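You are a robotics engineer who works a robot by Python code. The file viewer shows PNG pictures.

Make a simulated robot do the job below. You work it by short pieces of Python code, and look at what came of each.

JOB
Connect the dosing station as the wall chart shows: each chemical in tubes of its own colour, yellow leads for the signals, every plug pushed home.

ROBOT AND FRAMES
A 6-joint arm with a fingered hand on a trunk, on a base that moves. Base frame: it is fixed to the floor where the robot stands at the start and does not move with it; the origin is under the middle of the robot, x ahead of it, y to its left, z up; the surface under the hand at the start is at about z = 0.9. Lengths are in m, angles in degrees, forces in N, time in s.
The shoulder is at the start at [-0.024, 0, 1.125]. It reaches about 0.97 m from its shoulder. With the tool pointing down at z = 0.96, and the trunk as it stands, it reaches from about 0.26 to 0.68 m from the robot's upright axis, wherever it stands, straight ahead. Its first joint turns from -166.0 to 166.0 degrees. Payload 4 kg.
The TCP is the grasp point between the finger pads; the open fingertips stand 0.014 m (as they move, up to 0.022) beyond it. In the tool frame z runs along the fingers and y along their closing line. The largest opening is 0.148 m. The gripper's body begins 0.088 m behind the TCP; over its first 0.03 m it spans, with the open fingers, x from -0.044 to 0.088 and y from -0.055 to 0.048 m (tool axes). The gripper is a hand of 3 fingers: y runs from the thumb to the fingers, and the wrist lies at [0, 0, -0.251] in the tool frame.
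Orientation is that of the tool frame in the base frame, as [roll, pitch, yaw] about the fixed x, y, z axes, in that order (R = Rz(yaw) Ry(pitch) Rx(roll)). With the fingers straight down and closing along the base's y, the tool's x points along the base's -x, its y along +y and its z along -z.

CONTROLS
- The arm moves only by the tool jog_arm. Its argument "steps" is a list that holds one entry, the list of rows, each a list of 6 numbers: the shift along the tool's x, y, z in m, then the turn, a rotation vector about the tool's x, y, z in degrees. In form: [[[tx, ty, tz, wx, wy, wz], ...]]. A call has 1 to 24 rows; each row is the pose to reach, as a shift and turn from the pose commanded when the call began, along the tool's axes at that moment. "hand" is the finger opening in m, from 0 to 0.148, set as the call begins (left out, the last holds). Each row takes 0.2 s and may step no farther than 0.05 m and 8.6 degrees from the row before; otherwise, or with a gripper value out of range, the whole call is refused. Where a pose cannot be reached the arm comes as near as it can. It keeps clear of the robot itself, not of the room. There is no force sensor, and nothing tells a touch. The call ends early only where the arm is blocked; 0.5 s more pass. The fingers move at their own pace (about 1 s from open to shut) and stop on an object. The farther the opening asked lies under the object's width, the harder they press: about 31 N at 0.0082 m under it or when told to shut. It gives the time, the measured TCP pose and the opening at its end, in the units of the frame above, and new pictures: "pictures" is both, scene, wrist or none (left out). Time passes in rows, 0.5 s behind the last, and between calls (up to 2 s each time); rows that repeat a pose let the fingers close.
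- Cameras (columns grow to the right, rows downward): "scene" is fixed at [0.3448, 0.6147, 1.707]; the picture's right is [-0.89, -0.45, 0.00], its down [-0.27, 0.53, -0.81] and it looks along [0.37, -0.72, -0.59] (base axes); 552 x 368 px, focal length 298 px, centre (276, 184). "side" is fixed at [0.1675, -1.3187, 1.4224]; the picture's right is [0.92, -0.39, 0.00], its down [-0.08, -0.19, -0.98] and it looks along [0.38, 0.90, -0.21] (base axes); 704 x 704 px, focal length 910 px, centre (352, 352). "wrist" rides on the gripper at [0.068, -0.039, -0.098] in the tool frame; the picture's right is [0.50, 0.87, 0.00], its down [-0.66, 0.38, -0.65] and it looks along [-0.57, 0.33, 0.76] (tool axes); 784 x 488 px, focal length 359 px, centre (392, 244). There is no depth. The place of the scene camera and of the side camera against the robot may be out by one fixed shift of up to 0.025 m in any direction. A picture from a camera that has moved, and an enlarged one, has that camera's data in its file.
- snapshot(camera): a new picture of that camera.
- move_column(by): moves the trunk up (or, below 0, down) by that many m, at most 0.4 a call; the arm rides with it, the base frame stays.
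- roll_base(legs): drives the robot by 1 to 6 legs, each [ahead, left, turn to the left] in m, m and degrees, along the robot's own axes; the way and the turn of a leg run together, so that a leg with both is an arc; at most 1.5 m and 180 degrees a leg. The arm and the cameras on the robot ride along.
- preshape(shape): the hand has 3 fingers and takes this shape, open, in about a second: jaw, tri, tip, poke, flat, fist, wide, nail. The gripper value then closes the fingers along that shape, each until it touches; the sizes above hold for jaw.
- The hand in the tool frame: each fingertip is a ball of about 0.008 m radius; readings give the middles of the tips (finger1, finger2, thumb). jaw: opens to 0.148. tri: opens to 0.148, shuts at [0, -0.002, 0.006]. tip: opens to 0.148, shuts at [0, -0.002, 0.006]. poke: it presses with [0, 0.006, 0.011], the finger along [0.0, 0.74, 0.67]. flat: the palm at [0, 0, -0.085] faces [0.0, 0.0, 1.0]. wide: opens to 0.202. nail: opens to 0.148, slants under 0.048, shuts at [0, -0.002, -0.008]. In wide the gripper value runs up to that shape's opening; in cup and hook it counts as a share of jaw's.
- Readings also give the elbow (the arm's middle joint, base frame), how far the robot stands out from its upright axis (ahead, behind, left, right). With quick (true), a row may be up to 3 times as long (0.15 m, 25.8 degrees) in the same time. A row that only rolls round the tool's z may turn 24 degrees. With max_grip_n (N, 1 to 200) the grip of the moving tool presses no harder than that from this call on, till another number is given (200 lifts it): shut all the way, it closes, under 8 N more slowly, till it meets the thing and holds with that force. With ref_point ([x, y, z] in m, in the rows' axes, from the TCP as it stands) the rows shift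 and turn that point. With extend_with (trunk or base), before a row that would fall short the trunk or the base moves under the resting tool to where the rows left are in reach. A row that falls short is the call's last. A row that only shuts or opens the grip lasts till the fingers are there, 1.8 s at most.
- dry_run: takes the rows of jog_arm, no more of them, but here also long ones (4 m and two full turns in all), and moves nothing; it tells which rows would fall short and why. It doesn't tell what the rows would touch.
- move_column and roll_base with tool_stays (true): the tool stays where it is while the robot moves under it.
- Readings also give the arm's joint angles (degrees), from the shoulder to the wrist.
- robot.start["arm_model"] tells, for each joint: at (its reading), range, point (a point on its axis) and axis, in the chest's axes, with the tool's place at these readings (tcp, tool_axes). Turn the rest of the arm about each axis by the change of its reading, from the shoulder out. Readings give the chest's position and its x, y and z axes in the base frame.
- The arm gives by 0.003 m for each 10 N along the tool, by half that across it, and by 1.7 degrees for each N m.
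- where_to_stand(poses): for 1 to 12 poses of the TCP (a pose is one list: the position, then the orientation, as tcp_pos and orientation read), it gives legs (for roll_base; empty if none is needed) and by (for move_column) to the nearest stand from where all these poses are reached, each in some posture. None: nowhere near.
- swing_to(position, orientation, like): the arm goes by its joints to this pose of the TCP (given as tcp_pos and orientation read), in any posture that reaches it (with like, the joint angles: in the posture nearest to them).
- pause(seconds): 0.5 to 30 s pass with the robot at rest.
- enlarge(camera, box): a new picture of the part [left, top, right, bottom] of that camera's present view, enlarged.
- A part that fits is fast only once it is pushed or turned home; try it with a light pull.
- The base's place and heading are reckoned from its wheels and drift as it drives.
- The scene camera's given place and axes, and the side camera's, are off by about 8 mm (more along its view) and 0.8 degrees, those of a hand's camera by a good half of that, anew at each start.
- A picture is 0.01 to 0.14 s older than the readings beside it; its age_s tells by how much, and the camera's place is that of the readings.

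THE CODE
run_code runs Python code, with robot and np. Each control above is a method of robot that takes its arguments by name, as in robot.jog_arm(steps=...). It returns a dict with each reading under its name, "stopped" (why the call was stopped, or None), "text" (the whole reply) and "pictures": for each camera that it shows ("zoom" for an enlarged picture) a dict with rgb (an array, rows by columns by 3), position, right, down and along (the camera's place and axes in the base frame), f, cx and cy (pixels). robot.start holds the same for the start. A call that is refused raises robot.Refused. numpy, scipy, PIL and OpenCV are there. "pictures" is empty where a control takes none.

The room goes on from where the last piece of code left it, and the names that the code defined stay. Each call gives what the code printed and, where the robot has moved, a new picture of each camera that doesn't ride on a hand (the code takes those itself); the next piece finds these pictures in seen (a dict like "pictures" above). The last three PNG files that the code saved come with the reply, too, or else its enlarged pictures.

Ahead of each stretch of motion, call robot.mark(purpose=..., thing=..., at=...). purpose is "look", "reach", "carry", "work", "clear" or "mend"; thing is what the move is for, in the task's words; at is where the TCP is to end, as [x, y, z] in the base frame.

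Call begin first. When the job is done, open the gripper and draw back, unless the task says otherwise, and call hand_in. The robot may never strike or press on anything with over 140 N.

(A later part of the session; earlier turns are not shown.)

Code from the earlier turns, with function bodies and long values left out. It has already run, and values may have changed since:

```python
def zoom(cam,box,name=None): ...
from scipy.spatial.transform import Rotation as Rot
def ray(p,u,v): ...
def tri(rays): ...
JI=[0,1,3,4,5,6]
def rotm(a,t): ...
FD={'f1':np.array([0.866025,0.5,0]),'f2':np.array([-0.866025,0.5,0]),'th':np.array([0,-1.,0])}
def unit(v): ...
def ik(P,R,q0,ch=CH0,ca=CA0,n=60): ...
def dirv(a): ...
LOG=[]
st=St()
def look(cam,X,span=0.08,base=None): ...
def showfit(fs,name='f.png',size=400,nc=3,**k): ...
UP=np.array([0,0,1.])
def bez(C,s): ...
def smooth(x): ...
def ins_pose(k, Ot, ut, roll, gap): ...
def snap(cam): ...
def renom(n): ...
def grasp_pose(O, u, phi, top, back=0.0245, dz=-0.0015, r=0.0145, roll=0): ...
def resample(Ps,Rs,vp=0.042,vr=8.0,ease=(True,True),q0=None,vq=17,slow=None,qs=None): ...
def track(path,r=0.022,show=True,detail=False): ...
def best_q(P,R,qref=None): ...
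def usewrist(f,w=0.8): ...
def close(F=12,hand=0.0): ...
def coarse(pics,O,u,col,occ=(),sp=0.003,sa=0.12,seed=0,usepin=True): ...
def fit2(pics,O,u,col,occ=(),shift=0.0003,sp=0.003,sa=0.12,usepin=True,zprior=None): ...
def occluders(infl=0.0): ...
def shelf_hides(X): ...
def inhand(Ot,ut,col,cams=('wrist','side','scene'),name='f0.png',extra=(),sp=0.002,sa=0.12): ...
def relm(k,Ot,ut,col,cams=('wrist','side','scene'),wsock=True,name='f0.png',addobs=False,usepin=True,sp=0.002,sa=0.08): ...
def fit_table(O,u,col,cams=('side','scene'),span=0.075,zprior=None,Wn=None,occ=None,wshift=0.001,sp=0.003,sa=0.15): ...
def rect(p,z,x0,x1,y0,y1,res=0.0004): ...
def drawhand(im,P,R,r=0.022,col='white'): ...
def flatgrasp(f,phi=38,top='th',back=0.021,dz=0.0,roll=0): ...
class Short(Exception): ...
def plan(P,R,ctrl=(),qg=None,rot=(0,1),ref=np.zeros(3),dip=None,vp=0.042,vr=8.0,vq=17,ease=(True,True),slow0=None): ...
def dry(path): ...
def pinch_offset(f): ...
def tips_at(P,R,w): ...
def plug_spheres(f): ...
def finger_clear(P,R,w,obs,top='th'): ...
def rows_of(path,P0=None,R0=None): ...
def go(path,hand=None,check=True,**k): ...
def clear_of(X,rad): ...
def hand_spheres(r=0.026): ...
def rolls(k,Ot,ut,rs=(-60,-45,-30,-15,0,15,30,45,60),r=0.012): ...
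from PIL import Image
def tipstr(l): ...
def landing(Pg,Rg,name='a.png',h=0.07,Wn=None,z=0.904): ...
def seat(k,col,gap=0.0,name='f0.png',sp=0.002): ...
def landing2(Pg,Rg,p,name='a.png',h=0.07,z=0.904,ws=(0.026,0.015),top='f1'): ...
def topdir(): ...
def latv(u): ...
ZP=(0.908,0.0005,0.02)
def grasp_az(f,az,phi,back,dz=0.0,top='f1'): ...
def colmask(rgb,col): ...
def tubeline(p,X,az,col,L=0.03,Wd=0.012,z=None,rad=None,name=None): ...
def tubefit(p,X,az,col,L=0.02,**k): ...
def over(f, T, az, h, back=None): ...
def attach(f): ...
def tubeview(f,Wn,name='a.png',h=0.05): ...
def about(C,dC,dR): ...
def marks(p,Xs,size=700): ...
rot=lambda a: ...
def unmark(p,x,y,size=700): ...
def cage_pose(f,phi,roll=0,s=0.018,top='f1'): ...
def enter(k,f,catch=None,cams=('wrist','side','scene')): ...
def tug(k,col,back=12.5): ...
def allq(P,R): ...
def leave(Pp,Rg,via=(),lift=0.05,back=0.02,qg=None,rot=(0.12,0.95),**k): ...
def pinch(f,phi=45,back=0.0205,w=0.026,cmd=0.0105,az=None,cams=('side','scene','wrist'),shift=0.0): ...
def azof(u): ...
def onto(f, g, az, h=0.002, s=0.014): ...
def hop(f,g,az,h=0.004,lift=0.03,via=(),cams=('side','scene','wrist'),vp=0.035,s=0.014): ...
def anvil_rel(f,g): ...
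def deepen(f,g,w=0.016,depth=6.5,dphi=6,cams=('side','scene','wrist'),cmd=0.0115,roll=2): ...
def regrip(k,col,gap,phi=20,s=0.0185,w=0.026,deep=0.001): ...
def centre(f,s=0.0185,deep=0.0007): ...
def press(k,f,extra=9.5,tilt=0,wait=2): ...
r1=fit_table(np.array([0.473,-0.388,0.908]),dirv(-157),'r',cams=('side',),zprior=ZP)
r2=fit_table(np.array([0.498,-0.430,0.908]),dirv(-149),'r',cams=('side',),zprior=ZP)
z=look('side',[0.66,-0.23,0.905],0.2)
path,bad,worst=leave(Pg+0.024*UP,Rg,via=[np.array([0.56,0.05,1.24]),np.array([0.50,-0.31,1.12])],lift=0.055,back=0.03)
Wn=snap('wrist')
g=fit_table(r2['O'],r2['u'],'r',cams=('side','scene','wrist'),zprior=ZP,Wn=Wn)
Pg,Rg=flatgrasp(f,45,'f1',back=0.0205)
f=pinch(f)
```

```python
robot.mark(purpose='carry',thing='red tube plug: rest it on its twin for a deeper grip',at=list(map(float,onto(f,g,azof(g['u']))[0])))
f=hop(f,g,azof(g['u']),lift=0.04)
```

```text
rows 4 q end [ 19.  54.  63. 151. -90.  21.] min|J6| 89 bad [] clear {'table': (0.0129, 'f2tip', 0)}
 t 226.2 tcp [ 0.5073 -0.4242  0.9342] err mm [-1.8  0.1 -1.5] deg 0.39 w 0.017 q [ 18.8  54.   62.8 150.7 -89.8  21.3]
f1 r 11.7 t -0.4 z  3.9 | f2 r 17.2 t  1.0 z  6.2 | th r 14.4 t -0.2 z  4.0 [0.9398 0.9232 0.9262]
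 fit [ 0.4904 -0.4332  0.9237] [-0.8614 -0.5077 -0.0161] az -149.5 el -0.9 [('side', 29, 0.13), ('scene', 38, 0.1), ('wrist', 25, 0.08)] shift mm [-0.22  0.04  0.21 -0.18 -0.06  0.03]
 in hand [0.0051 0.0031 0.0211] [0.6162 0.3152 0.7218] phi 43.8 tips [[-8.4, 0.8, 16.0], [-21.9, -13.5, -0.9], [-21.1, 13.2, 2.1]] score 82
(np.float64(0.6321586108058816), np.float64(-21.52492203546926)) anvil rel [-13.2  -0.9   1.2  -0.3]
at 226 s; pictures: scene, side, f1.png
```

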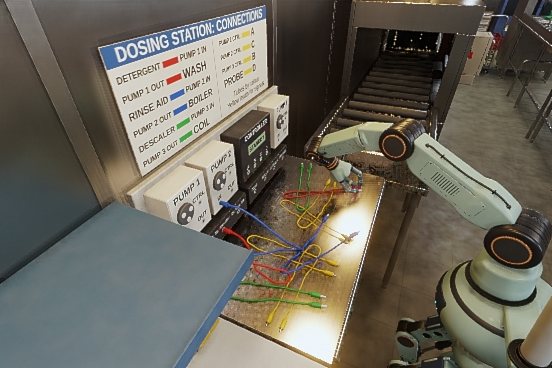

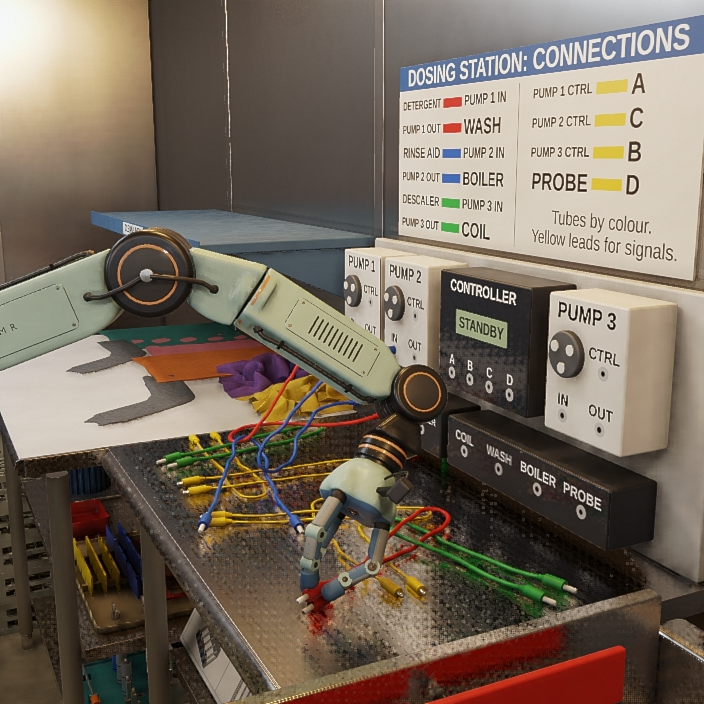

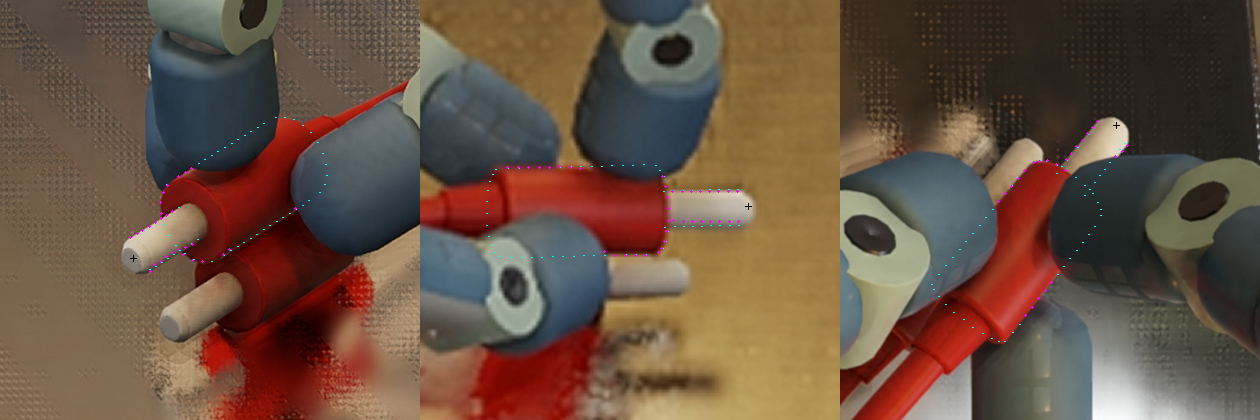

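```python
f=deepen(f,g,depth=7.8)
```

```text
f1 r 15.3 t -0.9 z  5.1 | f2 r 15.1 t  0.6 z  5.0 | th r 14.9 t  0.7 z  5.7 0.0174 227.5
f1 r 15.0 t -0.9 z  5.6 | f2 r 15.4 t -0.6 z  5.3 | th r 14.1 t -0.6 z  5.2 0.0173 228.1 [0.9355 0.9178 0.9186]
 fit [ 0.4909 -0.4343  0.9219] [-0.8371 -0.5363 -0.1078] az -147.4 el -6.2 [('side', 30, 0.17), ('scene', 38, 0.13), ('wrist', 31, 0.1)] shift mm [-0.33 -0.34 -0.02  0.1  -0.08 -0.04]
 in hand [0.0083 0.0037 0.0199] [0.4974 0.2118 0.8413] phi 32.7 tips [[-8.8, -0.0, 12.7], [-22.0, -12.9, -6.5], [-20.6, 12.6, -5.5]] score 87
(np.float64(-6.02388894848233), np.float64(-21.301999378117046)) anvil rel [-12.7  -0.5   1.3   1.9]
at 228 s; pictures: scene, side, f1.png
```

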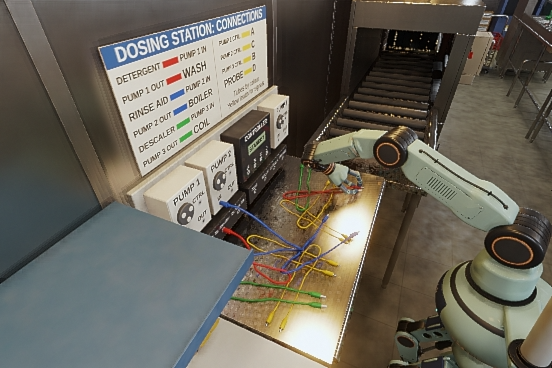

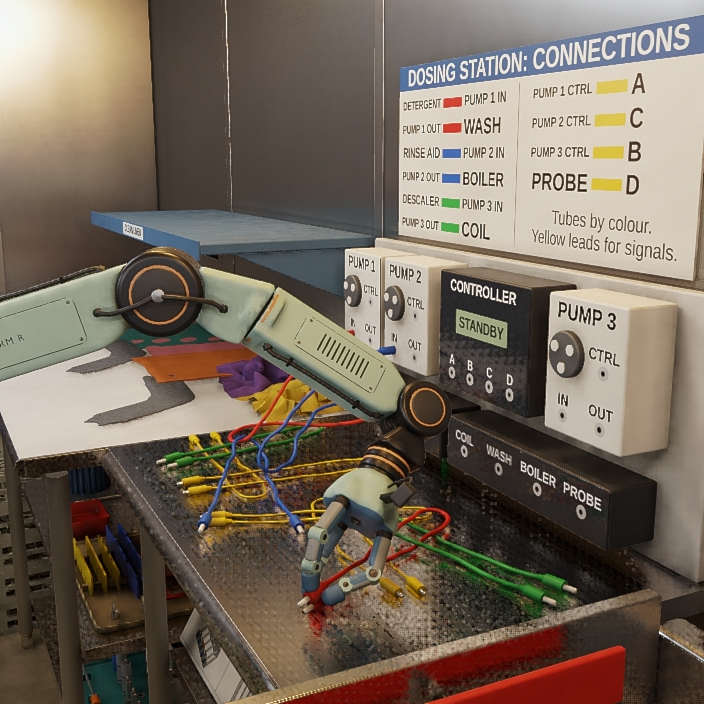

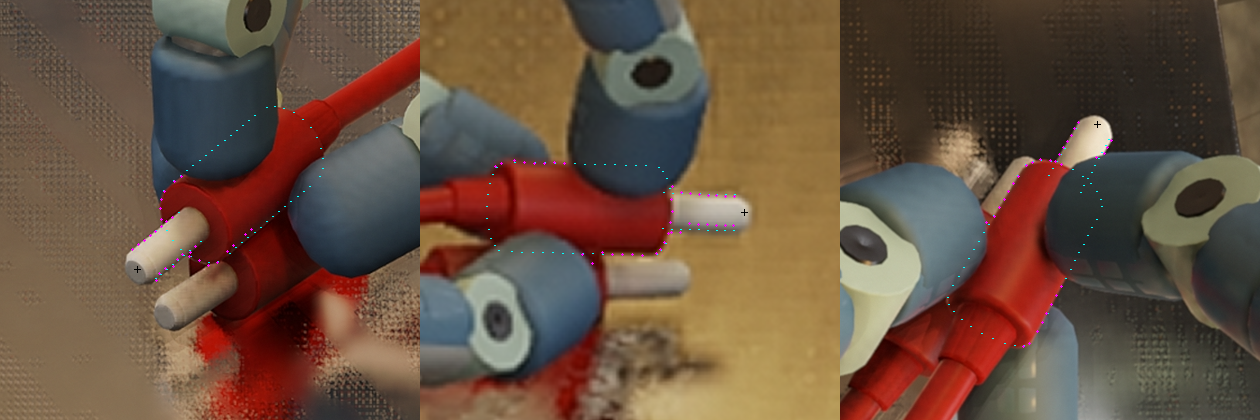

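```python
def up_pose(f,X,az,el,roll=0):
    u=np.cos(np.radians(el))*dirv(az)+np.sin(np.radians(el))*UP
    a=unit(f['ut']);b=unit(np.array([0,0,1.])-a*a[2]);T=np.stack([a,b,np.cross(a,b)],1)
    w=-unit(UP-u*u[2]);w=rotm(u,np.radians(roll))@w
    R=np.stack([u,w,np.cross(u,w)],1)@T.T
    return np.array(X,float),R
def showpath(path,f,n=2):
    for i,(P,R) in enumerate(path):
        if i%n==0 or i==len(path)-1:
            u=R@f['ut'];print(i,P,None if st.planq is None else np.round(st.planq[i][JI]),'az %.0f el %.0f'%(azof(u),np.degrees(np.arcsin(u[2]))),'f1 up %.2f'%((R@FD['f1'])[2]))
for az,el in ((-20,55),(-40,55),(-60,50)):
    P,R=up_pose(f,[0.70,-0.22,1.64],az,el);print(az,el,allq(P,R))
P,R=up_pose(f,[0.70,-0.22,1.64],-40,55)
path=plan(P,R,ctrl=[st.P+0.10*UP,np.array([0.74,-0.22,1.12]),np.array([0.76,-0.20,1.40])],qg=best_q(P,R),rot=(0.04,0.75),vp=0.04,slow0=1.0);track(path,r=0.014);showpath(path,f)
```

```text
-20 55 [[2, 1, 78, -139, 26, -158], [2, 1, 78, 41, -26, 22]]
-40 55 [[-8, 9, 68, 64, -49, -10]]
-60 50 [[-14, 25, 40, -104, 69, 144], [-14, 25, 40, 76, -69, -36]]
 rows 27 q end [ -8.   9.  68.  64. -49. -10.] min|J6| 49 bad [] clear {'table': (0.017, 'f2tip', 0)}
0 [ 0.5096 -0.4225  0.9362] [ 17.  57.  60. 147. -94.  24.] az -147 el -7 f1 up 0.77
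2 [ 0.5171 -0.4159  0.9597] [ 14.  53.  65. 141. -91.  22.] az -139 el -4 f1 up 0.80
4 [ 0.5361 -0.3992  0.991 ] [  9.  47.  74. 133. -87.  19.] az -124 el -1 f1 up 0.83
6 [ 0.5622 -0.3761  1.0251] [  4.  41.  81. 124. -82.  15.] az -109 el 2 f1 up 0.86
8 [ 0.5929 -0.3488  1.064 ] [ -0.  35.  87. 115. -77.  11.] az -94 el 5 f1 up 0.89
10 [ 0.6263 -0.3188  1.1103] [ -4.  30.  92. 106. -72.   8.] az -79 el 9 f1 up 0.91
12 [ 0.6602 -0.2878  1.1672] [ -7.  24.  95.  96. -67.   3.] az -64 el 13 f1 up 0.94
14 [ 0.6896 -0.2601  1.2332] [ -8.  19.  97.  86. -61.  -1.] az -50 el 19 f1 up 0.97
16 [ 0.7107 -0.2387  1.3045] [ -8.  14.  97.  76. -56.  -5.] az -38 el 26 f1 up 0.99
18 [ 0.7226 -0.2243  1.3795] [ -7.  10.  95.  66. -50.  -9.] az -26 el 33 f1 up 0.98
20 [ 0.7254 -0.2166  1.4565] [ -8.   9.  89.  64. -49. -10.] az -25 el 39 f1 up 0.98
22 [ 0.7199 -0.2148  1.5336] [ -8.   8.  81.  64. -49. -10.] az -30 el 46 f1 up 0.97
24 [ 0.7078 -0.2175  1.6061] [ -8.   8.  73.  64. -49. -10.] az -36 el 52 f1 up 0.94
26 [ 0.7  -0.22  1.64] [ -8.   9.  68.  64. -49. -10.] az -40 el 55 f1 up 0.92
at 228 s; pictures: none, as the robot has not moved
```

```python
from scipy.interpolate import PchipInterpolator as PCH
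def flow(f,C,azs,els,Rend=None,vp=0.04,vr=8.0,slow0=1.0,ease=(True,True),rolls_=None):
    # C: Bezier points after the present one; azs/els: [(s,value)...] for the plug's axis
    ss=np.linspace(0,1,161);C=[st.P]+[np.array(c,float) for c in C];u0=st.R@f['ut'];a0=azof(u0);e0=np.degrees(np.arcsin(u0[2]))
    a0=a0+360*np.round((azs[0][1]-a0)/360)
    A=PCH(*zip(*([(0,a0)]+azs)));E=PCH(*zip(*([(0,e0)]+els)));Ro=PCH(*zip(*([(0,0)]+(rolls_ or [(1,0)]))))
    Rs=[up_pose(f,[0,0,0],float(A(s)),float(E(s)),float(Ro(s)))[1] for s in ss]
    d0=Rot.from_matrix(Rs[0].T@st.R).as_rotvec();d1=np.zeros(3) if Rend is None else Rot.from_matrix(Rs[-1].T@Rend).as_rotvec()
    Rs=[r@Rot.from_rotvec(d0*(1-smooth(min(1,2*s)))+d1*smooth(max(0,2*s-1))).as_matrix() for r,s in zip(Rs,ss)]
    Ps=[bez(C,s) for s in ss];q=st.q.copy();qs=[]
    for P,R in zip(Ps,Rs):
        q,e=ik(P,R,q,st.ch,st.ca,30);qs.append(q.copy())
        if e>1e-3: print('ik err',P,e)
    slow=[1+slow0*max(0,1-np.linalg.norm(p-Ps[0])/0.04) for p in Ps]
    return resample(Ps,Rs,vp,vr,ease,qs=qs,slow=slow)
path=flow(f,[st.P+0.14*UP,[0.72,-0.24,1.16],[0.77,-0.20,1.42],[0.69,-0.23,1.645]],[(0.25,-115),(0.5,-70),(0.75,-40),(1,-30)],[(0.2,10),(0.45,35),(0.7,52),(1,58)])
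track(path,r=0.014);showpath(path,f)
```

```text
rows 26 q end [ -2.   3.  77.  50. -38.   9.] min|J6| 38 bad [] clear {'table': (0.0158, 'f2tip', 0)}
0 [ 0.5092 -0.4229  0.935 ] [ 17.  57.  60. 145. -94.  24.] az -146 el -5 f1 up 0.79
2 [ 0.5174 -0.4158  0.9739] [ 13.  54.  64. 138. -95.  21.] az -138 el 0 f1 up 0.84
4 [ 0.5432 -0.3934  1.0259] [  7.  49.  69. 127. -97.  18.] az -125 el 9 f1 up 0.91
6 [ 0.5744 -0.3663  1.0729] [  1.  46.  74. 116. -97.  17.] az -112 el 17 f1 up 0.96
8 [ 0.6034 -0.341   1.1148] [ -3.  42.  80. 104. -94.  17.] az -99 el 25 f1 up 0.98
10 [ 0.6316 -0.3162  1.1581] [ -6.  37.  88.  91. -91.  19.] az -85 el 32 f1 up 0.99
12 [ 0.6617 -0.2893  1.2117] [ -8.  31.  94.  78. -87.  21.] az -71 el 38 f1 up 0.99
14 [ 0.6906 -0.2625  1.2781] [ -9.  26.  98.  64. -82.  22.] az -58 el 46 f1 up 0.97
16 [ 0.7111 -0.2418  1.3497] [ -7.  20.  98.  53. -75.  23.] az -47 el 51 f1 up 0.94
18 [ 0.7214 -0.2283  1.4251] [ -6.  14.  95.  47. -66.  22.] az -40 el 54 f1 up 0.93
20 [ 0.7207 -0.2224  1.5021] [ -5.  10.  90.  44. -56.  20.] az -35 el 56 f1 up 0.91
22 [ 0.7092 -0.2236  1.5784] [ -3.   6.  84.  45. -47.  16.] az -31 el 58 f1 up 0.90
24 [ 0.6937 -0.2286  1.6341] [ -2.   3.  79.  49. -40.  11.] az -30 el 58 f1 up 0.90
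25 [ 0.69  -0.23   1.645] [ -2.   3.  77.  50. -38.   9.] az -30 el 58 f1 up 0.90
at 228 s; pictures: none, as the robot has not moved
```

```python
robot.mark(purpose='carry',thing='red tube: draw it out of the pile',at=[0.69,-0.23,1.645])
go(path[:19]);rest=path[19:];print(tipstr(st.r))
z=zoom('side',[250,100,650,660],'a.png')
f=inhand(f['Ot'],f['ut'],'r',cams=('wrist','side','scene'),name='f1.png');print(pinch_offset(f))
```

```text
t 232.3 tcp [ 0.7223 -0.2296  1.4246] err mm [ 0.9 -1.2 -0.5] deg 0.28 w 0.016 q [ -6.   14.4  95.2  46.7 -65.6  22.5]
f1 r 10.2 t -0.3 z  2.9 | f2 r 16.0 t  0.0 z  6.2 | th r 14.1 t -0.6 z  5.2
 fit [ 0.7349 -0.2435  1.4386] [ 0.3462 -0.3937  0.8516] az -48.7 el 58.4 [('wrist', 23, 0.14), ('side', 43, 0.06), ('scene', 30, 0.09)] shift mm [ 0.06 -0.09  0.19  0.36  0.34  0.26]
 in hand [0.0049 0.0049 0.0224] [0.5301 0.3116 0.7886] phi 37.9 tips [[-13.2, -1.5, 14.8], [-21.8, -11.4, -4.5], [-22.4, 13.4, 2.5]] score 85
(np.float64(-1.0930097928557936), np.float64(-22.088774161608153))
at 233 s; pictures: scene, side, a.png, f1.png
```

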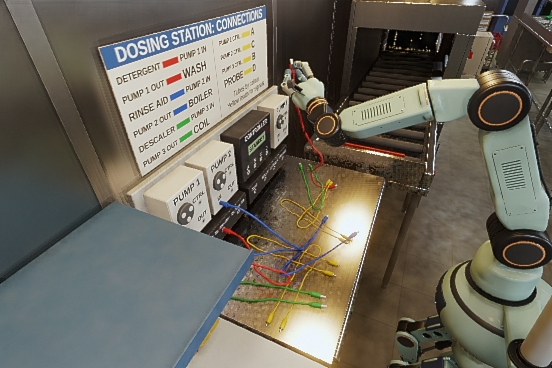

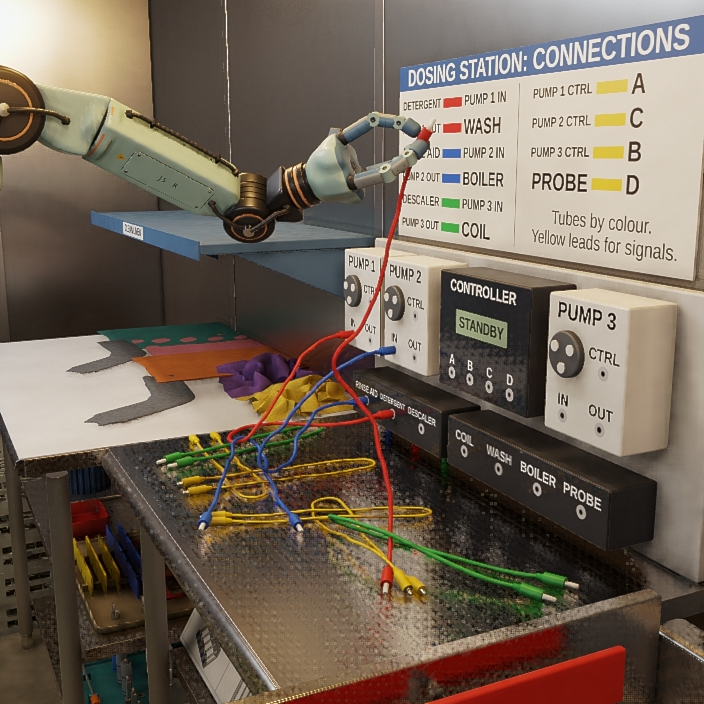

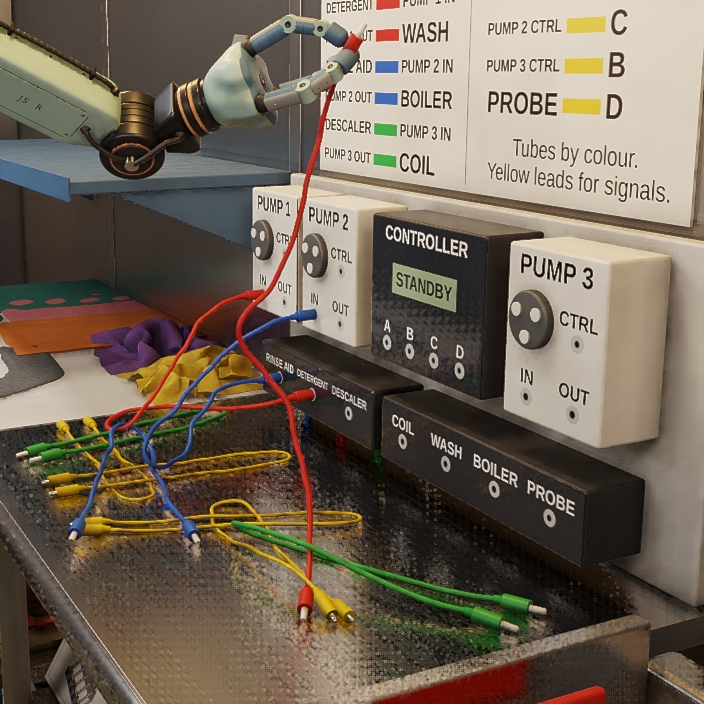

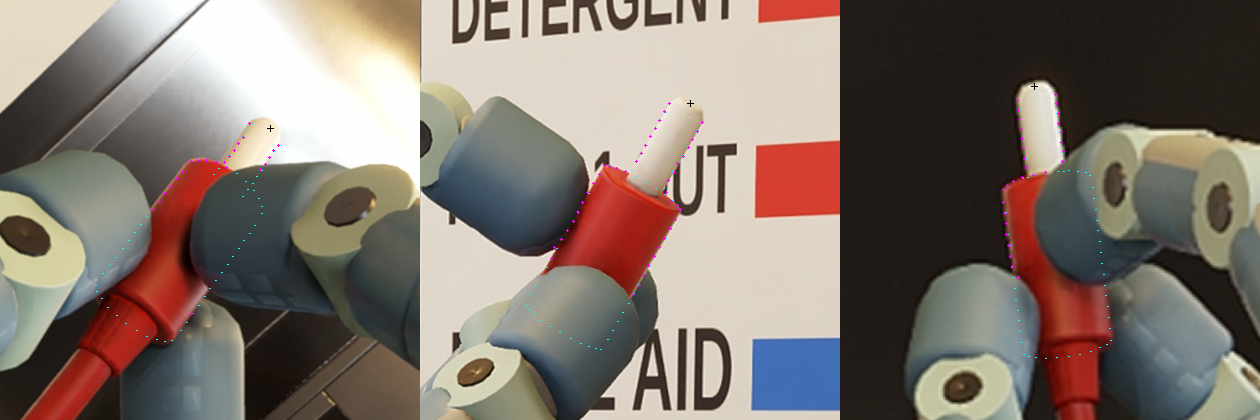

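```python
z=look('side',[0.64,-0.36,0.93],0.28);Image.fromarray(z['rgb']).save('a.png')
z=look('scene',[0.64,-0.36,0.93],0.30);Image.fromarray(z['rgb']).resize((1104,736)).save('b.png')
f2_=inhand(f['Ot'],f['ut'],'r',cams=('wrist','side','scene'),name='f1.png');print(pinch_offset(f2_))
r=robot.snapshot(camera='wrist');print([k for k in r])
for l in LOG[-40:]: print(l['time'],l['width'],tipstr(l))
```

```text
fit [ 0.7349 -0.2421  1.4389] [ 0.3528 -0.3684  0.8601] az -46.2 el 59.3 [('wrist', 25, 0.05), ('side', 39, 0.06), ('scene', 27, 0.08)] shift mm [ 0.11 -0.1  -0.13  0.39 -0.12  0.45]
 in hand [0.0059 0.0042 0.0217] [0.5502 0.2944 0.7814] phi 38.6 tips [[-12.7, -1.6, 14.1], [-21.9, -12.0, -4.7], [-21.8, 13.0, 1.3]] score 86
(np.float64(-1.7254144829786033), np.float64(-21.83602681795634))
['stopped', 'text', 'taken', 'pictures']
155.4 0.0109 f1 r 12.8 t  0.1 z  5.1 | f2 r 13.6 t -7.1 z  6.3 | th r 10.4 t -0.2 z  6.5
156.7 0.0101 f1 r 11.6 t -0.5 z  5.1 | f2 r 15.3 t -2.9 z  6.9 | th r 13.3 t  0.4 z  6.2
157.6 0.011 f1 r 12.9 t  0.0 z  4.5 | f2 r 15.3 t -2.9 z  6.9 | th r 14.1 t -0.1 z  5.9
159.8 0.0137 f1 r 11.5 t  0.2 z  3.3 | f2 r 11.7 t -1.7 z  3.8 | th r 12.4 t -0.3 z  5.2
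162.2 0.027 f1 r 21.1 t  0.2 z  6.1 | f2 r 21.2 t -0.5 z  6.1 | th r 21.5 t  0.4 z  6.0
163.6 0.0267 f1 r 21.1 t  0.2 z  6.1 | f2 r 19.1 t -1.7 z  4.8 | th r 20.4 t  0.1 z  4.6
164.8 0.0137 f1 r 10.8 t -0.0 z  3.8 | f2 r 13.7 t -3.6 z  5.1 | th r 12.9 t -0.5 z  4.5
166.5 0.0125 f1 r  8.2 t  0.7 z  3.7 | f2 r 13.2 t -2.4 z  6.0 | th r 14.0 t -0.2 z  6.3
168.6 0.013 f1 r  9.8 t  0.5 z  3.6 | f2 r 14.0 t -3.5 z  6.0 | th r 14.5 t -0.3 z  6.2
171.0 0.0119 f1 r  8.9 t  0.3 z  3.6 | f2 r 14.0 t -3.5 z  6.0 | th r 15.2 t -0.3 z  6.3
173.4 0.0087 f1 r 13.7 t  0.1 z  5.8 | f2 r 13.2 t -0.3 z  5.8 | th r 12.8 t -0.3 z  6.3
176.5 0.0261 f1 r 21.9 t -0.3 z  5.9 | f2 r 21.3 t -0.1 z  6.2 | th r 22.5 t -0.1 z  5.3
178.0 0.0263 f1 r 21.9 t -0.3 z  5.9 | f2 r 21.3 t -0.1 z  6.2 | th r 22.5 t -0.1 z  5.3
179.1 0.017 f1 r 14.2 t  0.6 z  5.9 | f2 r 13.5 t -0.3 z  4.8 | th r 17.1 t  0.3 z  6.0
180.1 0.0163 f1 r 12.5 t  0.9 z  6.2 | f2 r 13.5 t -0.3 z  4.8 | th r 16.2 t  0.4 z  5.0
183.0 0.0158 f1 r 12.3 t -0.4 z  5.0 | f2 r 13.5 t  0.9 z  5.2 | th r 16.2 t  0.4 z  5.0
184.6 0.0158 f1 r 12.4 t -0.8 z  5.2 | f2 r 13.4 t  0.7 z  6.0 | th r 16.2 t  0.4 z  5.0
188.6 0.0158 f1 r 11.1 t  0.4 z  4.5 | f2 r 14.1 t  0.5 z  4.8 | th r 16.2 t  0.4 z  5.0
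190.3 0.0161 f1 r  9.6 t  0.6 z  4.4 | f2 r 12.5 t  0.8 z  4.2 | th r 15.3 t  1.1 z  5.4
191.4 0.0146 f1 r 11.2 t  0.7 z  5.6 | f2 r 14.2 t -0.2 z  5.6 | th r 16.5 t -0.5 z  5.7
194.4 0.0259 f1 r 20.8 t  0.1 z  5.8 | f2 r 20.4 t  1.0 z  6.1 | th r 21.2 t  0.0 z  6.4
195.4 0.026 f1 r 20.8 t  0.1 z  5.8 | f2 r 20.4 t  1.0 z  6.1 | th r 21.2 t  0.0 z  6.4
196.4 0.016 f1 r 11.0 t  0.3 z  2.9 | f2 r 15.6 t -0.9 z  4.1 | th r 14.1 t  0.2 z  5.2
198.9 0.0152 f1 r 10.0 t  0.8 z  4.1 | f2 r 15.8 t  0.4 z  6.4 | th r 15.1 t -0.3 z  5.9
201.1 0.0154 f1 r 13.7 t -0.1 z  4.2 | f2 r 15.7 t -1.4 z  6.5 | th r 14.1 t  0.5 z  4.2
206.0 0.0145 f1 r 10.8 t -0.0 z  4.5 | f2 r 15.8 t  0.4 z  5.9 | th r 14.1 t  0.5 z  4.2
207.2 0.0149 f1 r 10.8 t -0.0 z  4.5 | f2 r 15.8 t  0.4 z  5.9 | th r 14.1 t  0.5 z  4.2
208.6 0.0144 f1 r 10.8 t -0.0 z  4.5 | f2 r 15.5 t -1.5 z  5.9 | th r 12.9 t -0.1 z  4.6
210.5 0.0104 f1 r  8.1 t -2.4 z  3.0 | f2 r  7.5 t -6.0 z  4.4 | th r 12.9 t -0.1 z  4.6
212.5 0.0262 f1 r 21.2 t  0.5 z  6.6 | f2 r 21.5 t -0.8 z  5.9 | th r 21.1 t  0.5 z  6.3
213.2 0.0262 f1 r 21.2 t  0.5 z  6.6 | f2 r 21.5 t -0.8 z  5.9 | th r 21.1 t  0.5 z  6.3
216.1 0.01 f1 r 12.8 t  0.4 z  5.6 | f2 r 13.5 t -0.0 z  6.3 | th r 10.5 t -0.5 z  4.1
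217.1 0.0086 f1 r 14.5 t -1.5 z  6.2 | f2 r 14.2 t -0.4 z  7.4 | th r 12.9 t  0.2 z  5.7
220.2 0.0256 f1 r 21.4 t -0.6 z  6.6 | f2 r 21.7 t -0.4 z  6.0 | th r 20.8 t  0.4 z  5.7
223.2 0.0256 f1 r 21.4 t -0.6 z  6.6 | f2 r 21.7 t -0.4 z  6.0 | th r 20.8 t  0.4 z  5.7
224.1 0.0261 f1 r 21.4 t -0.6 z  6.6 | f2 r 21.7 t -0.4 z  6.0 | th r 20.7 t -0.3 z  4.6
224.9 0.0181 f1 r 10.2 t -0.1 z  3.3 | f2 r 15.5 t -0.9 z  5.5 | th r 14.4 t -0.4 z  4.4
226.2 0.017 f1 r 11.7 t -0.4 z  3.9 | f2 r 17.2 t  1.0 z  6.2 | th r 14.4 t -0.2 z  4.0
228.1 0.0173 f1 r 15.0 t -0.9 z  5.6 | f2 r 15.4 t -0.6 z  5.3 | th r 14.1 t -0.6 z  5.2
232.3 0.016 f1 r 10.2 t -0.3 z  2.9 | f2 r 16.0 t  0.0 z  6.2 | th r 14.1 t -0.6 z  5.2
at 235 s; pictures: a.png, b.png, f1.png
```

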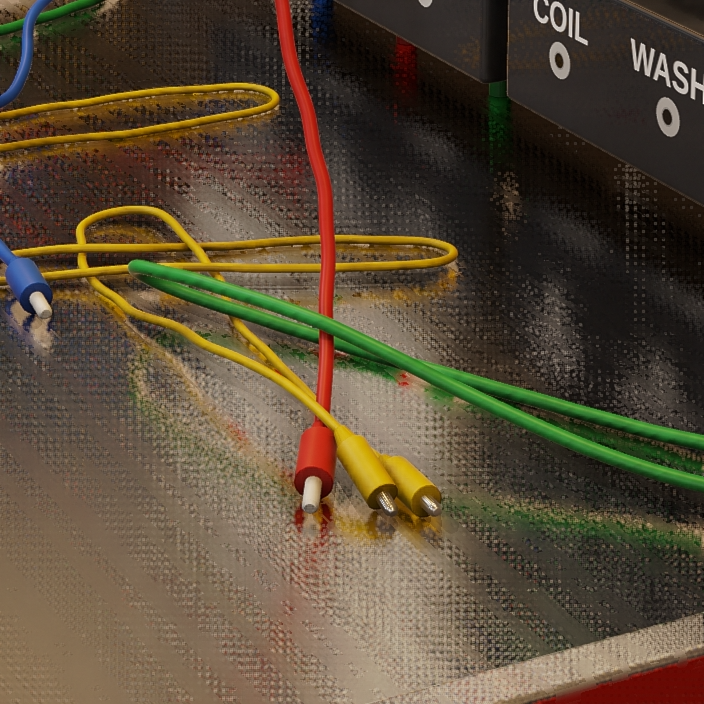

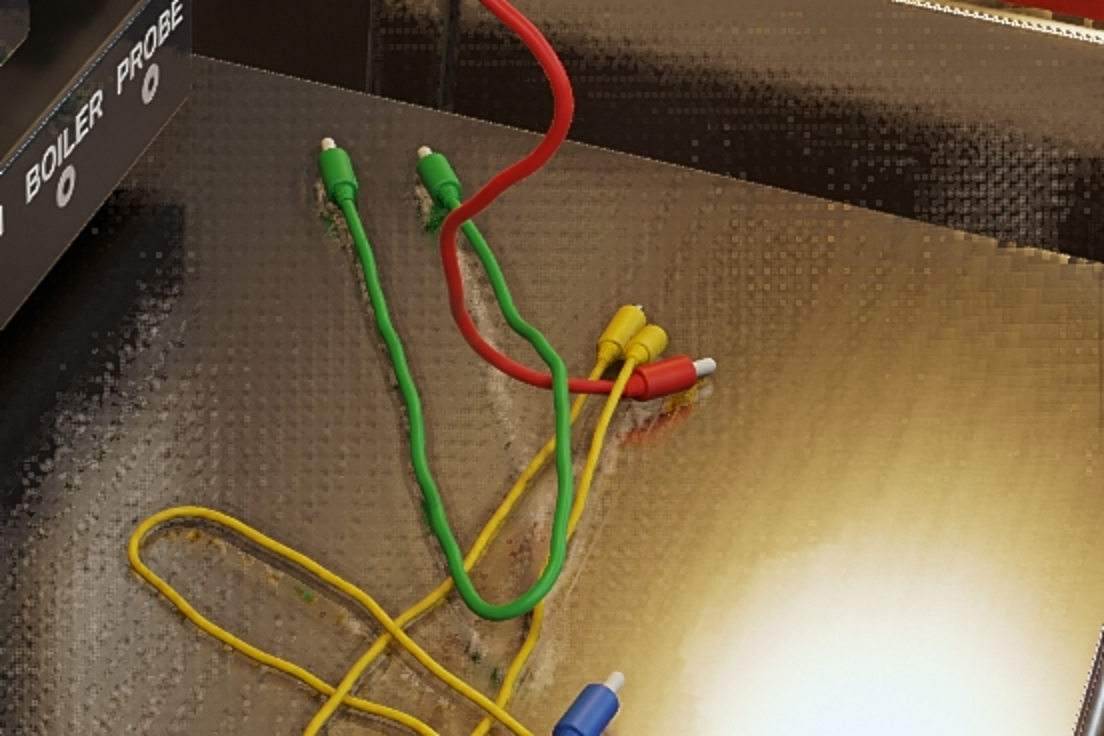

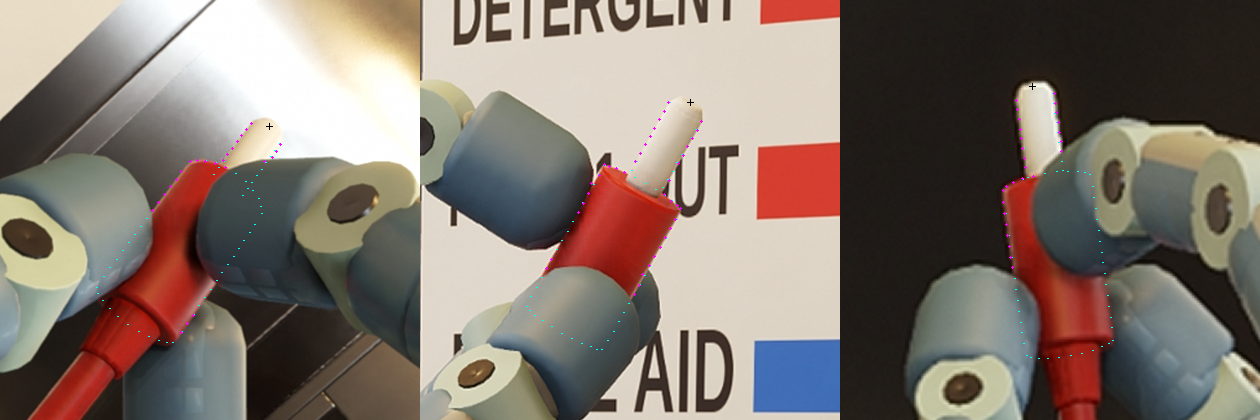

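```python
f=f2_
path=flow(f,[[0.735,-0.235,1.54],[0.725,-0.25,1.645]],[(1,-35)],[(1,66)],slow0=0);qs,bad,worst=track(path,r=0.014);assert not bad
go(path);print(tipstr(st.r))
```

```text
rows 8 q end [ -1.  11.  67.  52. -42.  -0.] min|J6| 42 bad [] clear {}
 t 237.5 tcp [ 0.7267 -0.2493  1.6431] err mm [ 1.7  0.7 -1.9] deg 0.55 w 0.016 q [ -1.   11.3  67.2  52.1 -41.5  -1. ]
f1 r 12.2 t -0.9 z  3.9 | f2 r 16.0 t  0.0 z  6.2 | th r 14.8 t -0.2 z  4.6
at 238 s; pictures: scene, side
```

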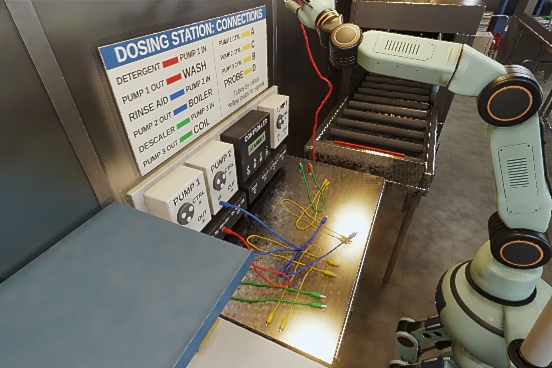

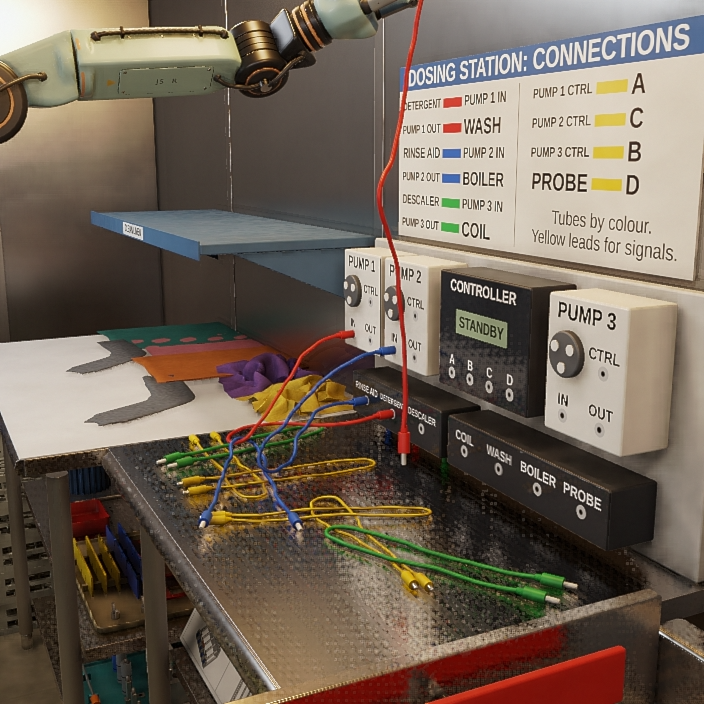

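```python
z=look('side',[0.68,-0.32,0.95],0.34);Image.fromarray(z['rgb']).save('a.png')
z=look('scene',[0.66,-0.33,0.94],0.36);Image.fromarray(z['rgb']).resize((1104,736)).save('b.png')
f=inhand(f['Ot'],f['ut'],'r',cams=('wrist','side','scene'),name='f1.png');print(pinch_offset(f))
```

```text
fit [ 0.7413 -0.2644  1.6597] [ 0.3201 -0.2733  0.9071] az -40.5 el 65.1 [('wrist', 21, 0.01), ('side', 0, None), ('scene', 0, None)] shift mm [0. 0. 0. 0. 0. 0.]
 in hand [0.0028 0.0061 0.0259] [0.522  0.3305 0.7863] phi 38.2 tips [[-13.3, 2.4, 19.2], [-23.6, -10.7, 0.4], [-25.3, 15.5, 4.6]] score 29
(np.float64(2.7884967372216782), np.float64(-24.43383563955142))
at 241 s; pictures: a.png, b.png, f1.png
```

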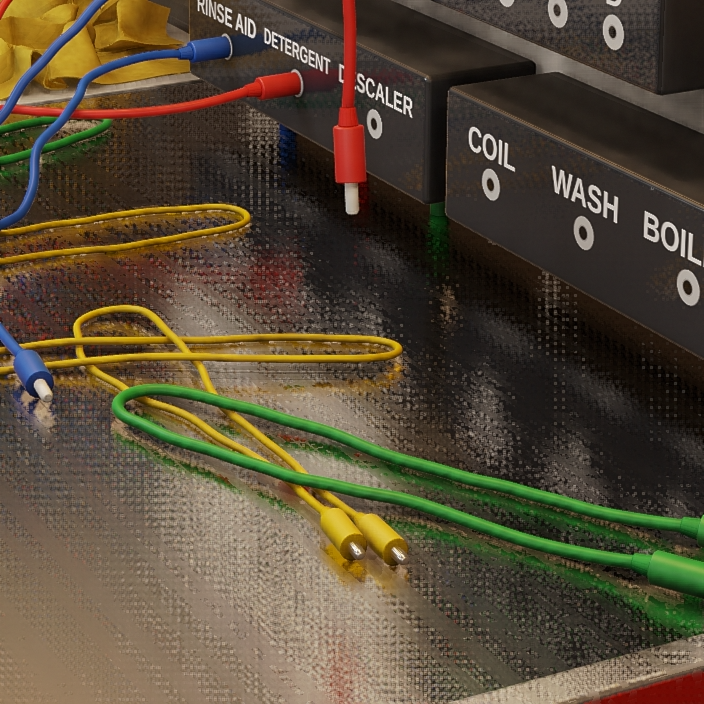

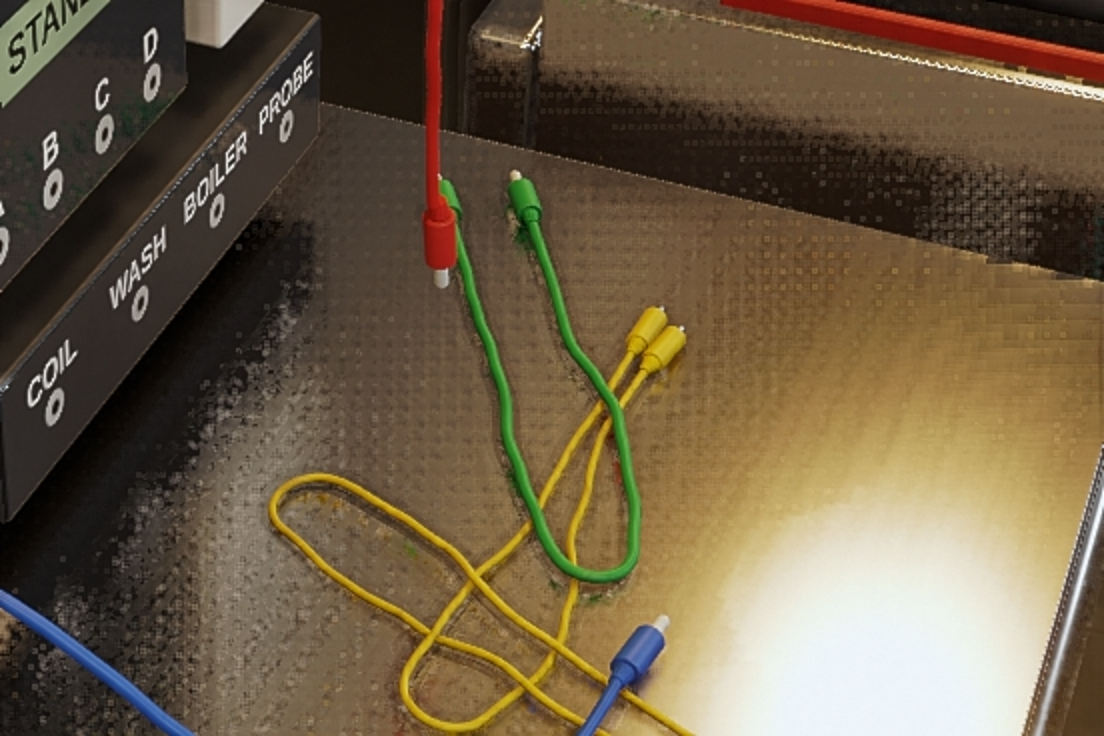

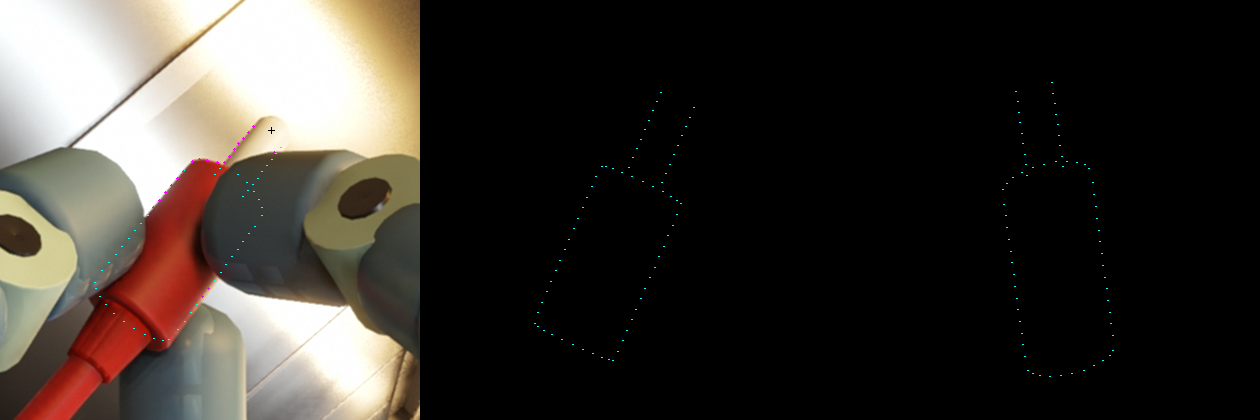

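```python
f=f2_
za=look('side',[0.68,-0.32,0.95],0.34);zb=look('scene',[0.66,-0.33,0.94],0.36)
Xt,e=tri([ray(za,352,213),ray(zb,442/2,287/2)]);print('tail pin tip',Xt,e,'offset',Xt-st.P)
st.target='P1O'
rolls('P1O',f['Ot'],f['ut'],rs=(-45,-30,-15,0,15,30))
```

```text
tail pin tip [ 0.7002 -0.2814  1.006 ] [np.float64(0.0013753105639389561), np.float64(0.0013753105639391944)] offset [-0.0264 -0.0321 -0.6371]
now [ -1.   11.3  67.2  52.1 -41.5  -1. ]
-45 [-15  37  81 117  16 -14] {'panel': (-0.0003, 'f1tip'), 'headP2I': (0.0024, 'f1pip')}
-30 [-19  36  78  66   4  27] {'panel': (-0.0003, 'f1tip'), 'headP2I': (0.0133, 'f1pip')}
-15 [-22  37  73 140 -12 -57] {'panel': (-0.0003, 'f1tip')}
0 [-26  40  68 126 -25 -54] {'panel': (-0.0003, 'f1tip'), 'tubeP1I': (0.0192, 'thpip')}
15 [-30  43  63 118 -37 -59] {'panel': (-0.0003, 'f1tip'), 'headP1I': (0.009, 'f1pip'), 'tubeP1I': (0.0111, 'thpip')}
30 [-33  48  57 111 -48 -65] {'panel': (-0.0003, 'f1tip'), 'headP1I': (-0.0058, 'f1pip'), 'shelf': (0.0175, 'wrist'), 'tubeP1I': (0.0089, 'thpip')}
at 243 s; pictures: 1204_zoom.png, 1205_zoom.png
```

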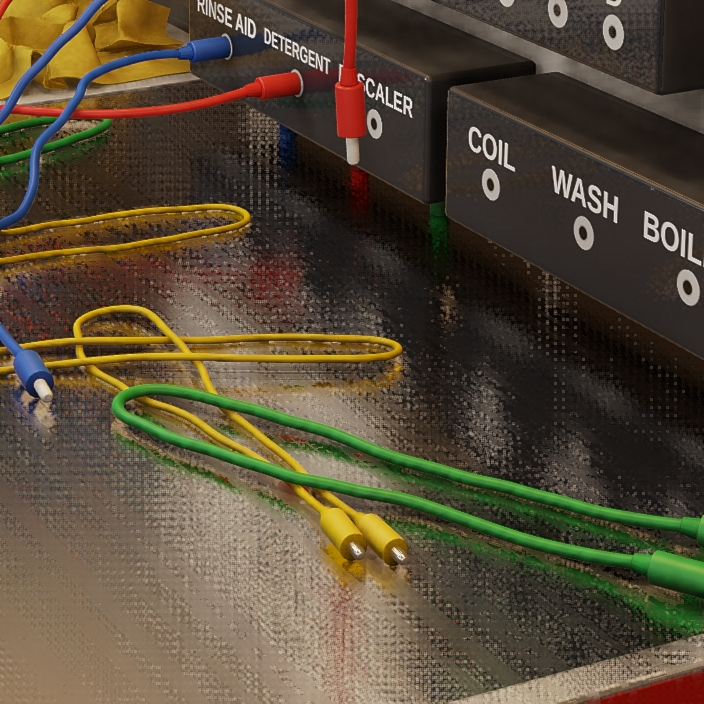

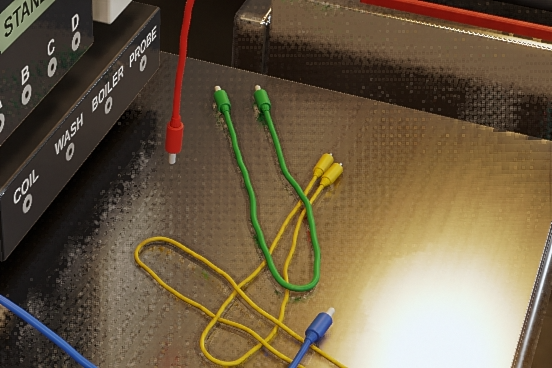

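```python
from scipy.interpolate import CubicSpline
def flow(f,W,Rend=None,vp=0.04,vr=8.0,slow0=1.0,ease=(True,True),slow1=0.0):
    # W: waypoints (x,y,z,az,el[,roll]) of the TCP and of the held plug's axis
    u0=st.R@f['ut'];a0=azof(u0);e0=np.degrees(np.arcsin(u0[2]));a0=a0+360*np.round((W[0][3]-a0)/360)
    K=np.array([list(st.P)+[a0,e0,0]]+[list(w)+[0]*(6-len(w)) for w in W],float)
    t=np.r_[0,np.cumsum(np.linalg.norm(np.diff(K[:,:3],axis=0),axis=1)**0.75+1e-3)];t/=t[-1];ss=np.linspace(0,1,201)
    Ps=list(CubicSpline(t,K[:,:3],bc_type='natural')(ss));A=PCH(t,K[:,3:])(ss)
    Rs=[up_pose(f,[0,0,0],*a)[1] for a in A]
    d0=Rot.from_matrix(Rs[0].T@st.R).as_rotvec();d1=np.zeros(3) if Rend is None else Rot.from_matrix(Rs[-1].T@Rend).as_rotvec()
    Rs=[r@Rot.from_rotvec(d0*(1-smooth(min(1,2*s)))+d1*smooth(max(0,2*s-1))).as_matrix() for r,s in zip(Rs,ss)]
    q=st.q.copy();qs=[]
    for P,R in zip(Ps,Rs):
        q,e=ik(P,R,q,st.ch,st.ca,30);qs.append(q.copy())
        if e>1e-3: print('ik err',P,e)
    slow=[1+slow0*max(0,1-np.linalg.norm(p-Ps[0])/0.04)+slow1*max(0,1-np.linalg.norm(p-Ps[-1])/0.06) for p in Ps]
    return resample(Ps,Rs,vp,vr,ease,qs=qs,slow=slow)
k='P1O';P,R=ins_pose(k,f['Ot'],f['ut'],-3,0.029);print(P)
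W=[(0.56,-0.335,1.615,-40,64),(0.49,-0.32,1.545,-33,60),(0.555,-0.21,1.42,-22,52),(0.66,-0.04,1.26,-8,36),(0.745,0.105,1.135,1,10),tuple(P)+(2.9,0,-3)]
path=flow(f,W,Rend=R,slow0=0.5,vp=0.042);qs,bad,worst=track(path,r=0.014);showpath(path,f)
```

```text
[0.7786 0.1461 1.0884]
 rows 28 q end [-26.  35.  78. 119. -21. -44.] min|J6| 18 bad [] clear {'panel': (0.0275, 'f1tip', 27)}
0 [ 0.7159 -0.2564  1.643 ] [ -1.  10.  70.  52. -42.  -1.] az -35 el 66 f1 up 0.89
2 [ 0.6595 -0.2927  1.6407] [  3.   1.  81.  50. -44.   3.] az -39 el 65 f1 up 0.89
4 [ 0.5862 -0.3283  1.6262] [  9.  -9.  95.  45. -42.  11.] az -40 el 64 f1 up 0.90
6 [ 0.5162 -0.3352  1.5844] [ 15. -21. 112.  36. -39.  25.] az -37 el 62 f1 up 0.91
8 [ 0.4896 -0.3023  1.5179] [ 15. -28. 126.  26. -39.  37.] az -31 el 58 f1 up 0.94
10 [ 0.5213 -0.2516  1.4608] [  5. -24. 131.  30. -45.  34.] az -26 el 55 f1 up 0.96
12 [ 0.5627 -0.2001  1.4103] [ -4. -17. 131.  33. -50.  33.] az -21 el 51 f1 up 0.98
14 [ 0.5995 -0.1466  1.3584] [-10. -10. 130.  34. -52.  34.] az -16 el 47 f1 up 0.99
16 [ 0.6322 -0.0912  1.3058] [-15.  -2. 127.  34. -52.  36.] az -12 el 42 f1 up 1.00
18 [ 0.6634 -0.0337  1.2546] [-19.   5. 122.  36. -48.  37.] az -8 el 35 f1 up 1.00
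20 [0.6956 0.0251 1.2054] [-23.  12. 114.  41. -38.  33.] az -4 el 26 f1 up 0.97
22 [0.7299 0.0827 1.1562] [-25.  20. 102.  57. -25.  19.] az -0 el 15 f1 up 0.91
24 [0.759  0.1233 1.1155] [-26.  28.  88.  90. -18. -14.] az 2 el 6 f1 up 0.83
26 [0.775  0.142  1.0934] [-26.  33.  80. 114. -20. -39.] az 3 el 1 f1 up 0.79
27 [0.7786 0.1461 1.0884] [-26.  35.  78. 119. -21. -44.] az 3 el -0 f1 up 0.78
at 243 s; pictures: none, as the robot has not moved
```

```python
assert not bad
robot.mark(purpose='carry',thing='red tube plug to PUMP 1 OUT',at=list(map(float,ins_pose(k,f['Ot'],f['ut'],-3,0.0)[0])))
go(path);print(tipstr(st.r))
f=relm(k,f['Ot'],f['ut'],'r',sp=0.003,sa=0.2);print(pinch_offset(f))
```

```text
t 246.3 tcp [ 0.5816 -0.1739  1.3856] err mm [-0.1 -0.3  1. ] deg 0.41 w 0.017 q [ -7.3 -13.4 130.1  33.2 -51.8  33.8]
 t 249.8 tcp [0.7791 0.1446 1.087 ] err mm [ 0.4 -1.5 -1.3] deg 0.04 w 0.0172 q [-26.2  34.9  77.7 118.3 -20.8 -43.7]
f1 r 12.0 t  0.1 z  4.3 | f2 r 16.2 t  0.2 z  6.0 | th r 14.9 t -0.7 z  4.4
 sock P1O off mm [ 0.39 -0.09]
 fit [0.7992 0.1469 1.0793] [0.9946 0.1027 0.0152] az 5.9 el 0.9 [('wrist', 25, 0.04), ('side', 36, 0.04), ('scene', 33, 0.1)] shift mm [-0.01 -0.01  0.02 -0.01  0.06  0.01]
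 front face rel mm [-29.85   0.23  -1.11] pin tip [-13.87   1.07  -0.87] yaw 3.0 pitch 0.9 phi 39.4 tips [[-9.3, -1.6, 14.5], [-21.7, -13.2, -3.2], [-20.9, 13.1, 0.0]] score 98
(np.float64(-1.558968859454344), np.float64(-21.300393723884962))
at 251 s; pictures: scene, side, f0.png
```

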